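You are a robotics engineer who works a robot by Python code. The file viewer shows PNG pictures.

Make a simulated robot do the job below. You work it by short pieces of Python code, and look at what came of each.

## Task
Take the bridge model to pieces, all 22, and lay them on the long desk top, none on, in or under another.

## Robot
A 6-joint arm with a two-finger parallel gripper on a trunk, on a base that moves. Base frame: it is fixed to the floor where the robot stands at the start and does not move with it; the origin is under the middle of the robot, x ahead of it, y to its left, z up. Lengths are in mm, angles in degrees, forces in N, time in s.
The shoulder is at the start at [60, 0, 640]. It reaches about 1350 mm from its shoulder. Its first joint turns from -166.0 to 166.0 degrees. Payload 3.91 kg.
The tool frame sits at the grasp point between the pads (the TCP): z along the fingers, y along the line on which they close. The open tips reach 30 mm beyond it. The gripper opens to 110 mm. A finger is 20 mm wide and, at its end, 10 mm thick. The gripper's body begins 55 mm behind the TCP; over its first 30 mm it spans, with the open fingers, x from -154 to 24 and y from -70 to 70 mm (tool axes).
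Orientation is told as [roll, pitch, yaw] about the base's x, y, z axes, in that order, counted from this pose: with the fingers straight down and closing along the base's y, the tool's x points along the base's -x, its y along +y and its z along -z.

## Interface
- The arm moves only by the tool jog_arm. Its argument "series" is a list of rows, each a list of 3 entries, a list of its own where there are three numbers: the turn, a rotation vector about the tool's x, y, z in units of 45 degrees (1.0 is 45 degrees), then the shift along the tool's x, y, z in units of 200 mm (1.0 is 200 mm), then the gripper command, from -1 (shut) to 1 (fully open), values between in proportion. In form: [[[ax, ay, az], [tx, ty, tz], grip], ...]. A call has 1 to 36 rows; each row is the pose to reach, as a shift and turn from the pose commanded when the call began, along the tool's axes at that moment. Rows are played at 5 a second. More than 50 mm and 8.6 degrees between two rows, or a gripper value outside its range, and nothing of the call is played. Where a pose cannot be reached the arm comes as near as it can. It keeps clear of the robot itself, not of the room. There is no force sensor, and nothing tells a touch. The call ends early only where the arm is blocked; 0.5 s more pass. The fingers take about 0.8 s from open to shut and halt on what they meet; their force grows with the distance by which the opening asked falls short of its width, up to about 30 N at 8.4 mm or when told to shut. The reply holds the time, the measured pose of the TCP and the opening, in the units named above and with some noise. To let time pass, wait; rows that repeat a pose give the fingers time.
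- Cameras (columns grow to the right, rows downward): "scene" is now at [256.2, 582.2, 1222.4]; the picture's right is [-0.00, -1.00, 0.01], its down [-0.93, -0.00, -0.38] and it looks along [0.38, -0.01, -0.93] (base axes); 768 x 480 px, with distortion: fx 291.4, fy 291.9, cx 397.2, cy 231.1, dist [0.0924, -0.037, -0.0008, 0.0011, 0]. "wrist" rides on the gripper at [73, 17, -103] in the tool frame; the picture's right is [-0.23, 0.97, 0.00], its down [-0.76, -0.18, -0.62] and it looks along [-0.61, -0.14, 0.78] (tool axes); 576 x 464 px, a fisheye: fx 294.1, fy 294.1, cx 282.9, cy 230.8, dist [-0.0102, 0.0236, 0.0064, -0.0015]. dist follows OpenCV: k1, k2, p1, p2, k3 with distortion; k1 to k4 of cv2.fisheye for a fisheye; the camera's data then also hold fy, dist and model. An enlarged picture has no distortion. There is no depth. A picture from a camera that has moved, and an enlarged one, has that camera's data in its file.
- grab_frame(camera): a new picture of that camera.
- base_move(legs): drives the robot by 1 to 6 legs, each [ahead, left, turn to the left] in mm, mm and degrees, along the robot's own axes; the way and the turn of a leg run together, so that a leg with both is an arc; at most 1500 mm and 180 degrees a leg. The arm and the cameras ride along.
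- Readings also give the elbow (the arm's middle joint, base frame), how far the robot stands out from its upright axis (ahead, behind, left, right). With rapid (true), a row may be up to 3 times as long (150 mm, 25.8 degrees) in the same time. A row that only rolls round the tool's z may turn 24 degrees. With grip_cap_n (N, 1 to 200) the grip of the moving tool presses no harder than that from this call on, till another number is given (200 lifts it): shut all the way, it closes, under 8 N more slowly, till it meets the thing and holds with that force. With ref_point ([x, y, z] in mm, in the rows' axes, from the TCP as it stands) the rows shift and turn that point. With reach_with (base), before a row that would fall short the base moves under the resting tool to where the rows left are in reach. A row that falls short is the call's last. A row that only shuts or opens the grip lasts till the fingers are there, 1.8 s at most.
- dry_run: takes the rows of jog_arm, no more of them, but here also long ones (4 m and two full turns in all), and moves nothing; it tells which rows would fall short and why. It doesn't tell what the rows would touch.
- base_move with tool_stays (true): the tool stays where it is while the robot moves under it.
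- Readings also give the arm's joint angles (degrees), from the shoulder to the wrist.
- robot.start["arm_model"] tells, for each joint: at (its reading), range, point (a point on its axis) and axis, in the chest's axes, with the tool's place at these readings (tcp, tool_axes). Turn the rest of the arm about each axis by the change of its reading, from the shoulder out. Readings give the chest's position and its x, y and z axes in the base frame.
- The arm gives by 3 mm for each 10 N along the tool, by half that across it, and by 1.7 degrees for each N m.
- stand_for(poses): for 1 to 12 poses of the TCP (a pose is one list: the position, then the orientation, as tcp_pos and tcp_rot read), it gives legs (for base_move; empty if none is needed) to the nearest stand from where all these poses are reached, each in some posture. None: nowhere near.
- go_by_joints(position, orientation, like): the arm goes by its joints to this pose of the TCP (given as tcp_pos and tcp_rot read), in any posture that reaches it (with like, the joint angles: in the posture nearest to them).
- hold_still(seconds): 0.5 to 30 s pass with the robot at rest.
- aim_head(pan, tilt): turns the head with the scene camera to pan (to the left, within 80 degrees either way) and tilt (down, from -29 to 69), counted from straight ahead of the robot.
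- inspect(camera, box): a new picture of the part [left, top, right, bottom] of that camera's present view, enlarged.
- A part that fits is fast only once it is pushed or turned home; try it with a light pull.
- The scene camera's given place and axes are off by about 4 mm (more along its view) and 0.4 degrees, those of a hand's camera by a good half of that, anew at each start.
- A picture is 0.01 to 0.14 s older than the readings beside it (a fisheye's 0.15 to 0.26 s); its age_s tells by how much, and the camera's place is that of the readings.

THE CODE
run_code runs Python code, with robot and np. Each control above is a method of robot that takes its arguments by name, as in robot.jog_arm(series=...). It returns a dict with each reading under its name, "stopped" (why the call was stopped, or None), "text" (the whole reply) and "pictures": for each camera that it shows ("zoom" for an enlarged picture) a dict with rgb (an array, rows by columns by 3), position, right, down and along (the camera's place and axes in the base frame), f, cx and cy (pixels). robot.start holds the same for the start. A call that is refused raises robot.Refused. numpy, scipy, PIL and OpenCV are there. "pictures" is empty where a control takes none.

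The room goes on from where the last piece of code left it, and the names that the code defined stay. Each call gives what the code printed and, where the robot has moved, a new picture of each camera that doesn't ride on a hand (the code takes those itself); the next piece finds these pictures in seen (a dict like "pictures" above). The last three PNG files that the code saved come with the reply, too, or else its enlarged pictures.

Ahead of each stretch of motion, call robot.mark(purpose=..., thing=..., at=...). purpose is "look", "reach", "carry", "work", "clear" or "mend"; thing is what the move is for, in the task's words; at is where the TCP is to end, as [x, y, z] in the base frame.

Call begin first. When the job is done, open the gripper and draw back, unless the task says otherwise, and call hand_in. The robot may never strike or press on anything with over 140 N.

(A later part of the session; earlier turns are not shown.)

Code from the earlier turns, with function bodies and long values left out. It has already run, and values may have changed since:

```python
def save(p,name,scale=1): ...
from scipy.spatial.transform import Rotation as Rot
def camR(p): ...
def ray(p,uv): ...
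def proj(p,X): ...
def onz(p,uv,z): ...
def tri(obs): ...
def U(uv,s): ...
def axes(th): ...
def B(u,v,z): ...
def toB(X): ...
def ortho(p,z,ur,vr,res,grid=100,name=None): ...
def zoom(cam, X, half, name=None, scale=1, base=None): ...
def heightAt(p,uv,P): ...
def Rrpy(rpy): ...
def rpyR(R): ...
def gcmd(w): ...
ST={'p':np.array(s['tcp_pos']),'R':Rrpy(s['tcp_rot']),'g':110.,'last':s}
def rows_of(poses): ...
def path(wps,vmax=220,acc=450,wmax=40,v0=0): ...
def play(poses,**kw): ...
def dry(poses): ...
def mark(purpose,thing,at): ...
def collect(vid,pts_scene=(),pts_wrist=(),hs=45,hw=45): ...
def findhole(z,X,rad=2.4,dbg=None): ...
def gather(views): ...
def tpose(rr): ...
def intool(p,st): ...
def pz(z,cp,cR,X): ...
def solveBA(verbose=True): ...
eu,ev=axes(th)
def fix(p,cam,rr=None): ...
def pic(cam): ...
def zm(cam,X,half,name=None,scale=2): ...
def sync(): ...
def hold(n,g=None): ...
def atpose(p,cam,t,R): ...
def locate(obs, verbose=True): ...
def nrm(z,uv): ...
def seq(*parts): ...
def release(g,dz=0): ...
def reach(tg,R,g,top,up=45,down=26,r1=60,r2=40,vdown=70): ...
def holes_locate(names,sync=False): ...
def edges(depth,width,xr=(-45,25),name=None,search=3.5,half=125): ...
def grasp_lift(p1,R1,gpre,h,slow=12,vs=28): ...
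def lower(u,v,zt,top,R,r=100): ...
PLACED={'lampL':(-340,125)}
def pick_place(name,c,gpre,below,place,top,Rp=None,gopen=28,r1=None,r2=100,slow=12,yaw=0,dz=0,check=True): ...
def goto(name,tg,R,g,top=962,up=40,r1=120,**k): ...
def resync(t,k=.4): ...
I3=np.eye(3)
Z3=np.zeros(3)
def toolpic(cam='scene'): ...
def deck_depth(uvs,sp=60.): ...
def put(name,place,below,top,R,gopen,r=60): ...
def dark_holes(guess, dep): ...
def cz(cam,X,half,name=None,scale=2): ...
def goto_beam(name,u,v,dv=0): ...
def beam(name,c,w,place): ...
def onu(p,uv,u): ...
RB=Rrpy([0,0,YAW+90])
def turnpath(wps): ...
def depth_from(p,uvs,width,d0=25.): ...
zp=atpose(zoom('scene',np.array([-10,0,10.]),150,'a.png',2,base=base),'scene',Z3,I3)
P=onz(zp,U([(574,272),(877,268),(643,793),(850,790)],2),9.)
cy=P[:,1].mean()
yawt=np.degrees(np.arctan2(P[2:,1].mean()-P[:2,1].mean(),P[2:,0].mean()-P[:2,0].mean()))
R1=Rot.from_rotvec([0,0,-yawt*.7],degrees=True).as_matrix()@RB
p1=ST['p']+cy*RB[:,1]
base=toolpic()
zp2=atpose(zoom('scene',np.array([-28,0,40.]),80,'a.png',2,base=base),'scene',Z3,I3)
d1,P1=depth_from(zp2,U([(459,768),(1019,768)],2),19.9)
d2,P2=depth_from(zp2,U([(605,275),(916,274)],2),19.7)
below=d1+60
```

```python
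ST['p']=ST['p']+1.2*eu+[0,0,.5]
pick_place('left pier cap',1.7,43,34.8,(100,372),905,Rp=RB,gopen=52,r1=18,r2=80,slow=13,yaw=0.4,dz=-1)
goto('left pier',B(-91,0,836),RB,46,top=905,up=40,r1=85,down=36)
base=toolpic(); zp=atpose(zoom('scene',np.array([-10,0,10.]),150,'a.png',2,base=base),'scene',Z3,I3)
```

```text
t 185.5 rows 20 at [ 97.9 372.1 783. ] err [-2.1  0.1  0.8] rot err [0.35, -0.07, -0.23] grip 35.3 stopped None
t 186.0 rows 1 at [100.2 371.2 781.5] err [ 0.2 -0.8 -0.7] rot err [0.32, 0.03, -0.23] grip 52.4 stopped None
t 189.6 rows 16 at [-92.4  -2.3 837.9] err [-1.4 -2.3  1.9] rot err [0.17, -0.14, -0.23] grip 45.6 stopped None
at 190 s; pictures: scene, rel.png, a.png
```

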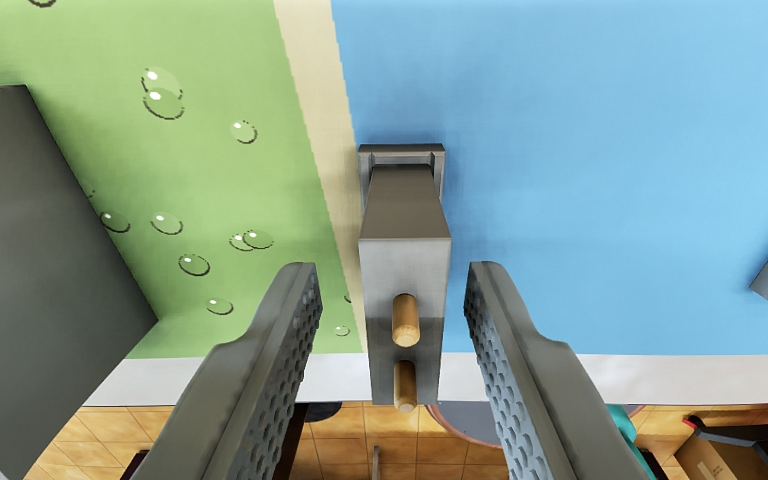

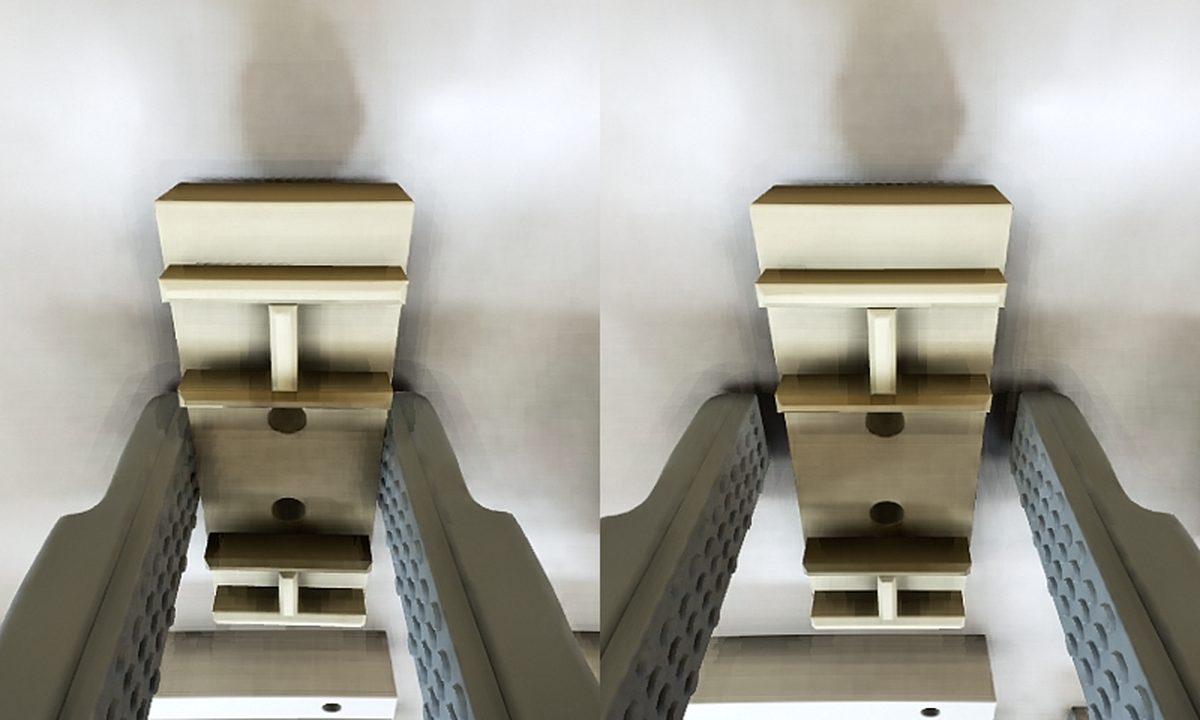

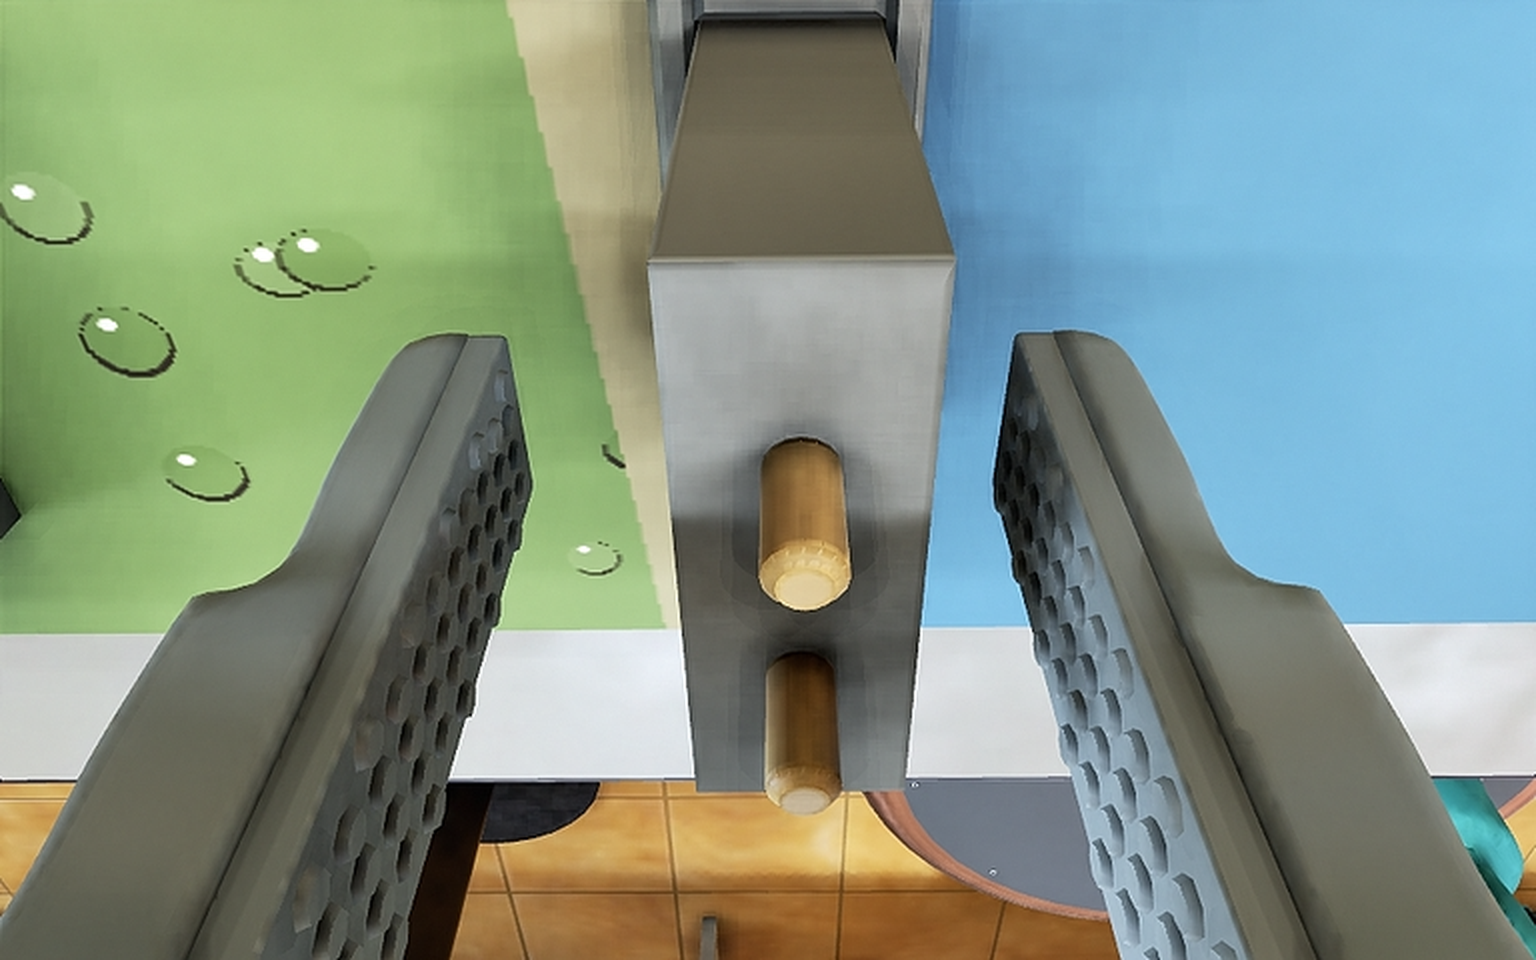

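```python
P=onz(zp,U([(648,263),(955,260),(697,792),(904,790)],2),9.); print(P)
cy=P[:,1].mean(); yawt=np.degrees(np.arctan2(P[2:,1].mean()-P[:2,1].mean(),P[2:,0].mean()-P[:2,0].mean()))
d1,_=depth_from(zp,U([(648,263),(955,260)],2),19.8); print(cy,yawt,d1); assert abs(cy)<4 and 7<d1<13
pick_place('left pier',cy,26,d1+60,(15,365),885,Rp=RB,gopen=38,r1=20,r2=40,slow=14,yaw=-yawt*.7)
tg=B(20,250,1085); p=ST['p']
pp=path([dict(p=[p[0],p[1],870]),dict(p=[p[0],p[1],930],r=55,g=60),dict(p=tg,g=110)]); dry(pp)
mark('clear','the laid-out pieces of the bridge model',tg)
r=play(pp)
sc=pic('scene'); save(sc,'s.png',2); save(pic('wrist'),'w.png',2)
```

```text
[[-31.5   7.7   9. ]
 [-31.6 -11.8   9. ]
 [ 28.1   7.2   9. ]
 [ 27.9 -12.4   9. ]]
-2.325058727737262 -0.5342032869240609 9.934925532488208
t 194.8 rows 19 at [ 15.5 366.3 819.7] err [0.5 1.3 1.4] rot err [0.18, 0.08, -0.23] grip 19.1 stopped None
t 195.4 rows 1 at [ 15.9 365.7 819.1] err [0.9 0.7 0.8] rot err [0.18, 0.08, -0.23] grip 38.3 stopped None
every row is in reach
t 197.9 rows 10 at [  17.4  248.4 1085. ] err [-2.6 -1.6  0. ] rot err [0.12, -0.28, -0.23] grip 107.5 stopped None
at 198 s; pictures: scene, rel.png, s.png, w.png
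```

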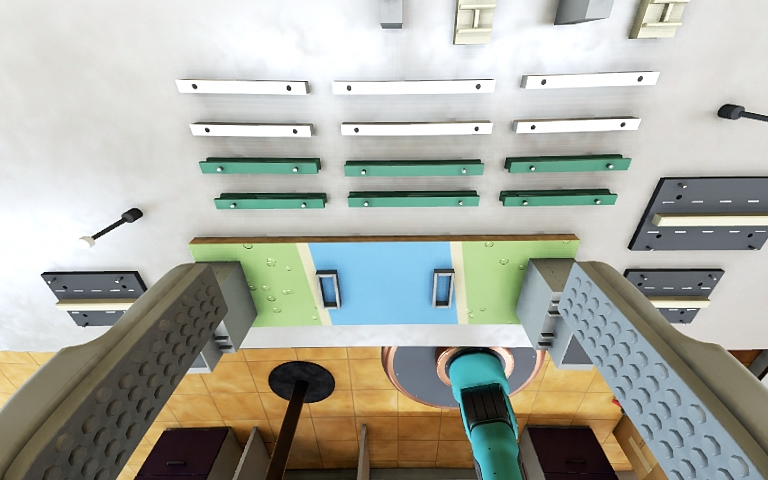

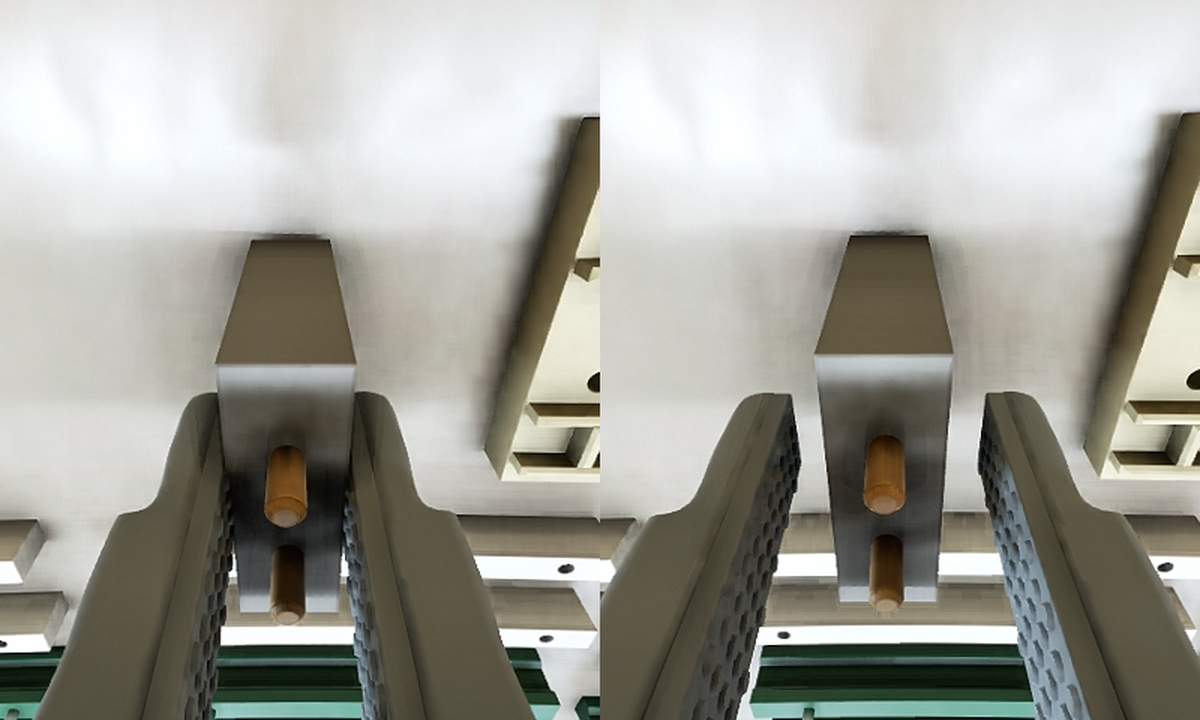

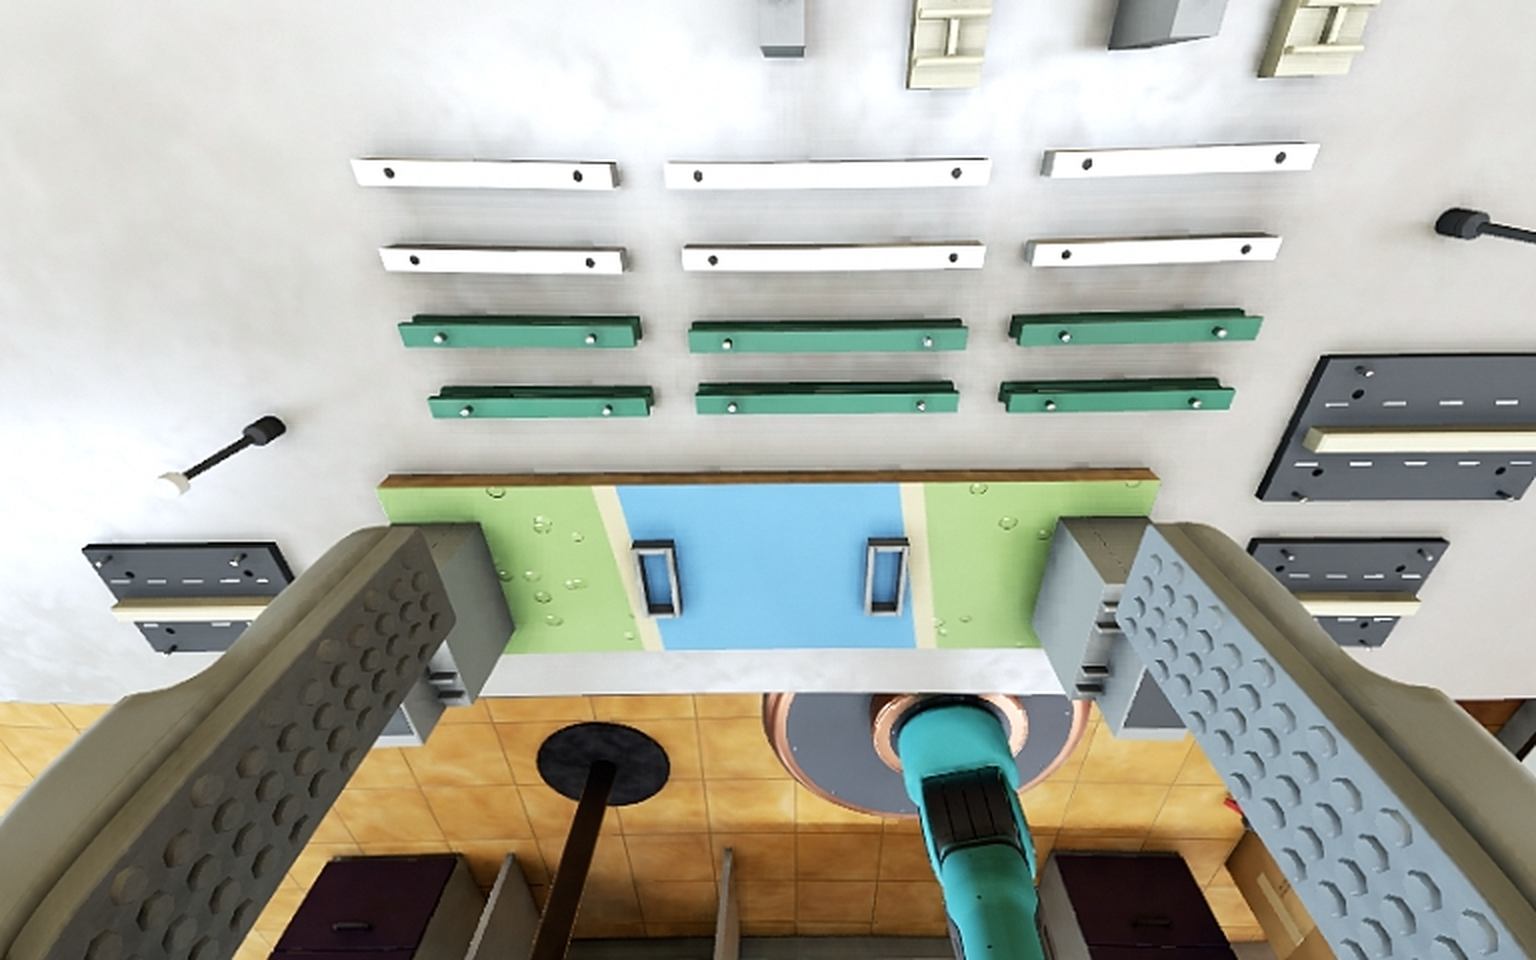

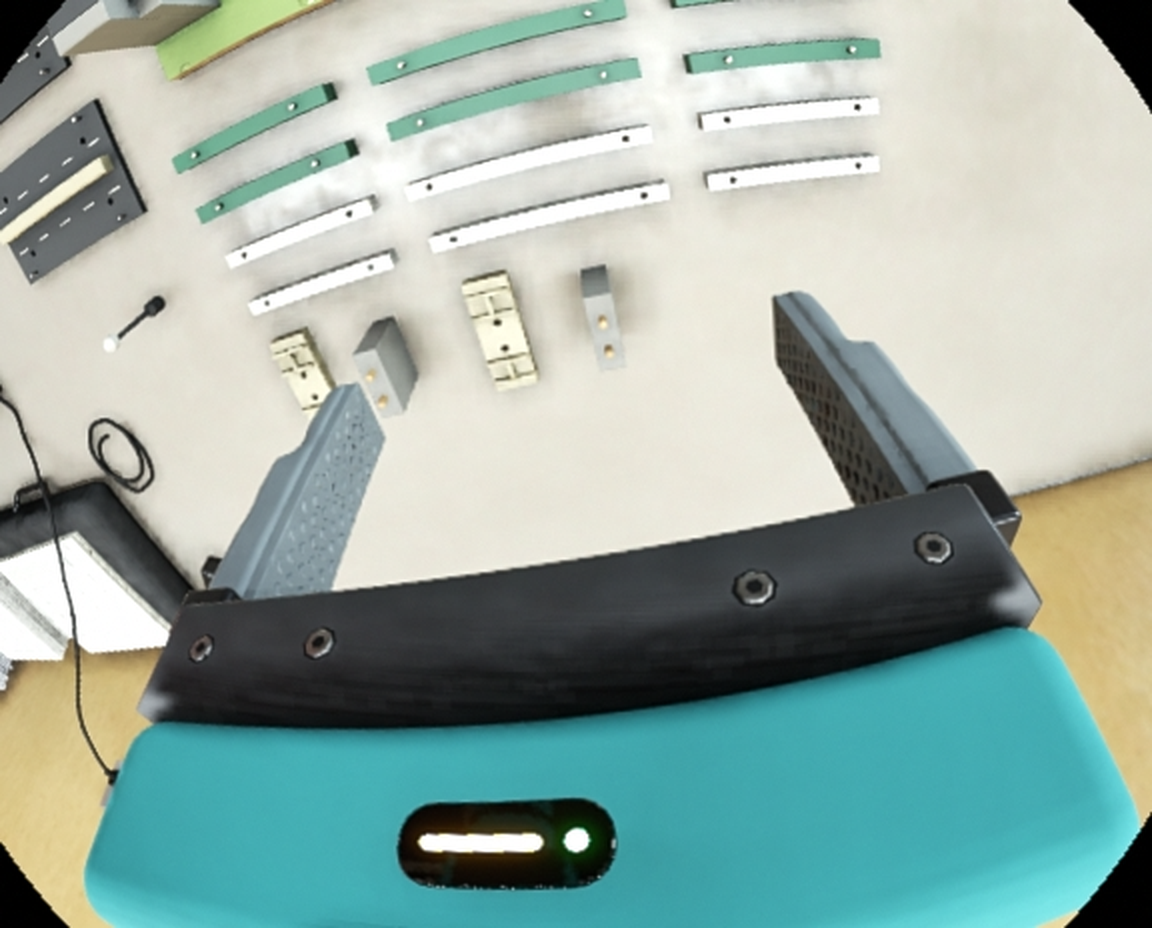

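```python
ortho(sc,749,(-600,600),(-220,440),0.8,grid=100,name='o.png')
z=zm('scene',B(0,0,780),130,'a.png')
print('board far corners',toB(onz(sc,U([(377,489),(1161,480)],2),767)))
print('lamp heads',proj(sc,[B(-340,125,830)])*2, proj(pic('wrist'),[B(400,250,830)])*2)
print(len(PLACED),list(PLACED))
```

```text
board far corners [[-279.9   80.6  767. ]
 [ 277.6   83.8  767. ]]
lamp heads [[171.2 484.3]] [[111.5 346.1]]
21 ['lampL', 'railAF', 'near rail of the left span', 'far rail of the middle span', 'near rail of the middle span', 'right lamp', 'far rail of the right span', 'near rail of the right span', 'right deck', 'middle deck', 'left deck', 'far beam of the left span', 'near beam of the left span', 'far beam of the middle span', 'near beam of the middle span', 'far beam of the right span', 'near beam of the right span', 'right pier cap', 'right pier', 'left pier cap', 'left pier']
at 198 s; pictures: o.png, a.png
```

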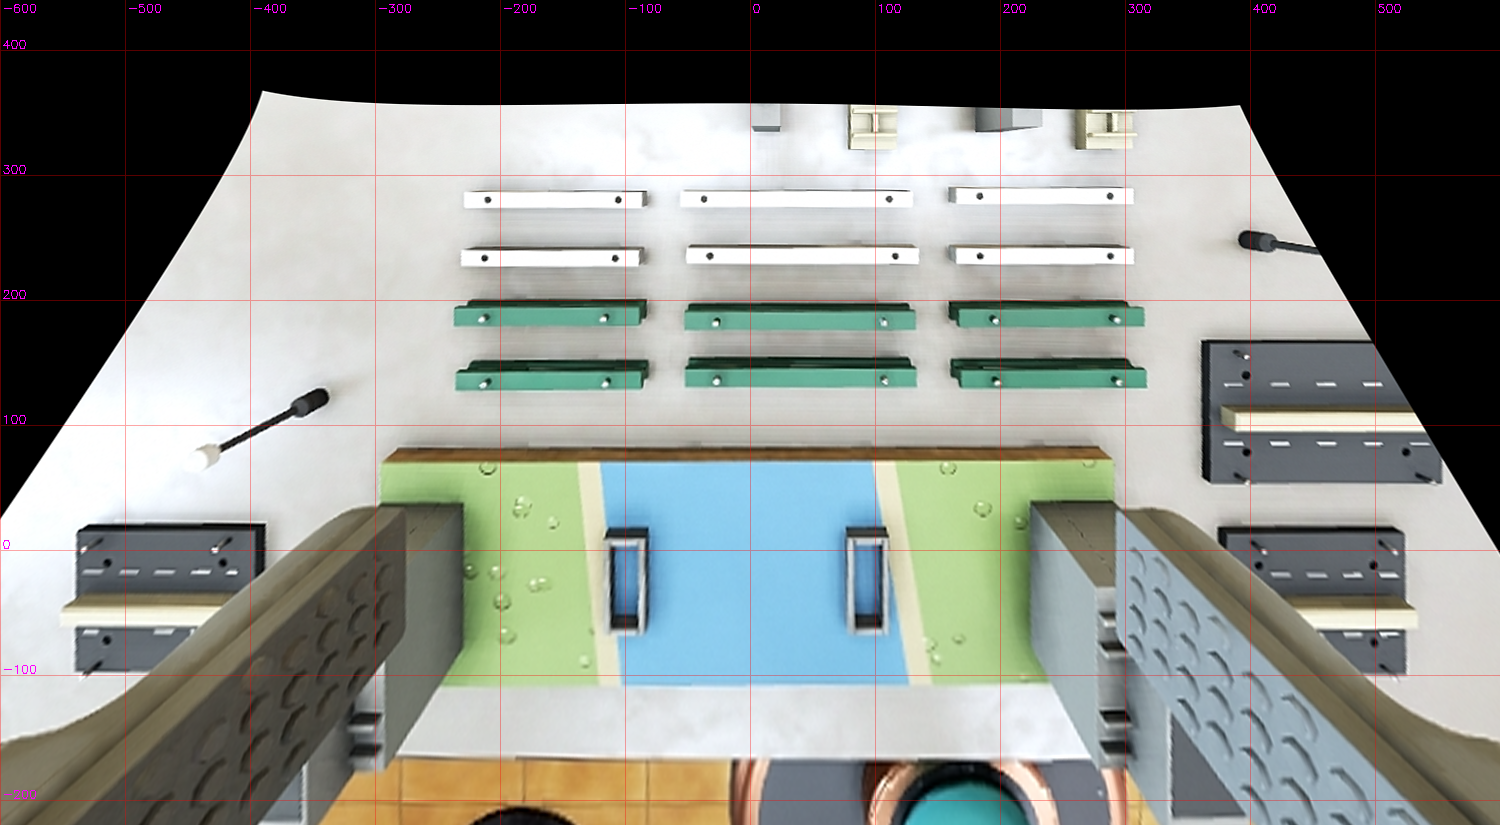

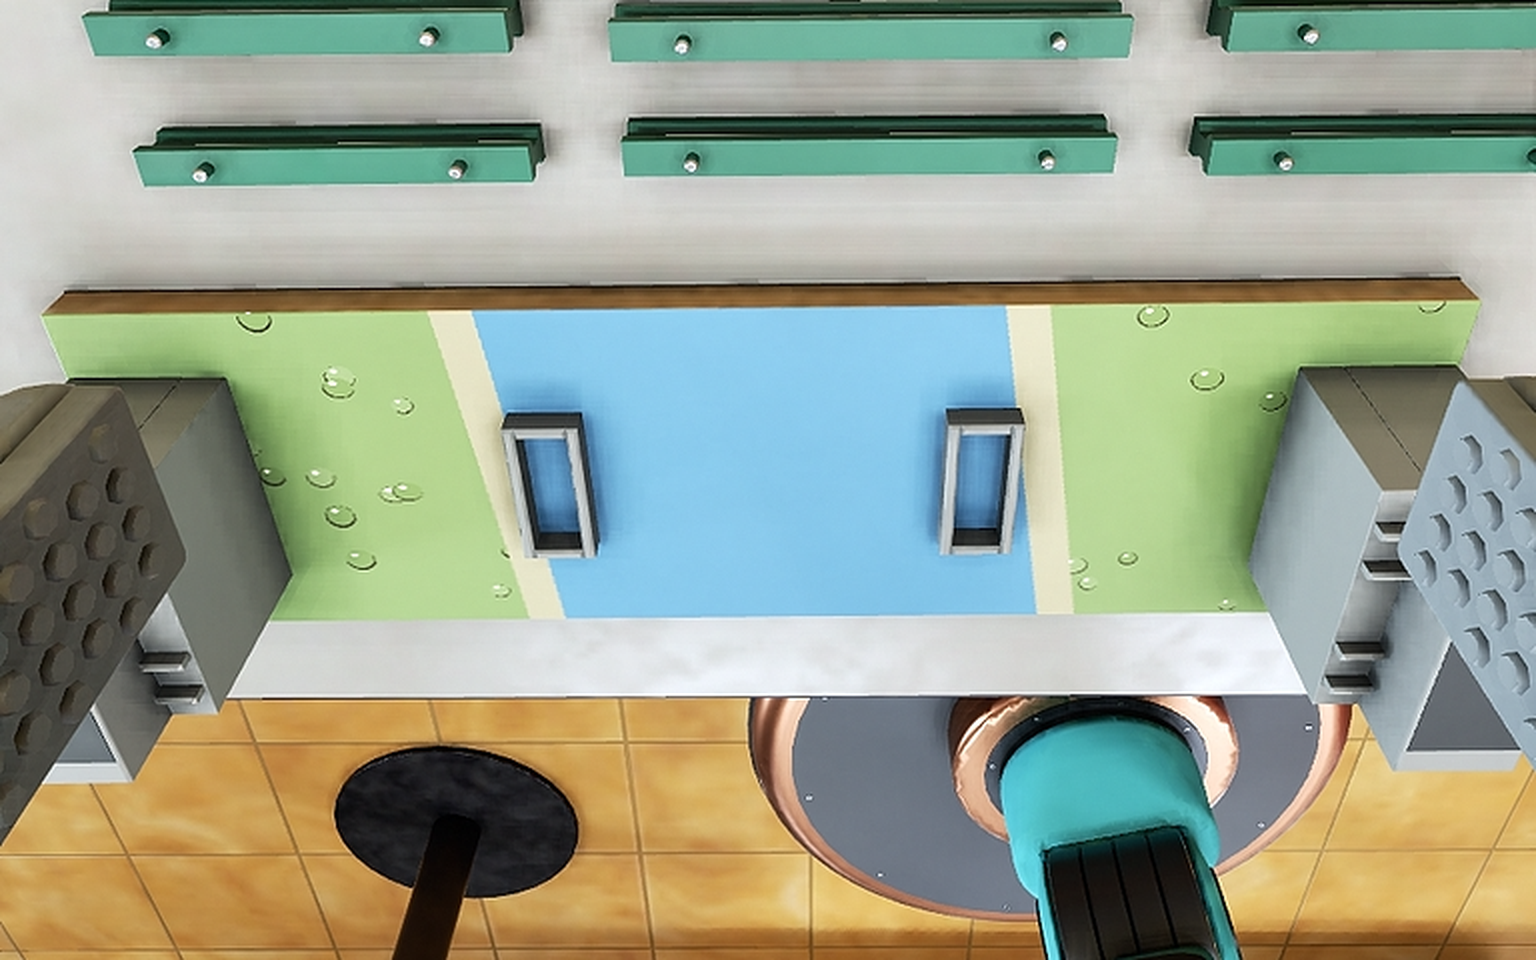

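Request:
hand_in()

```text
Handed in.
```

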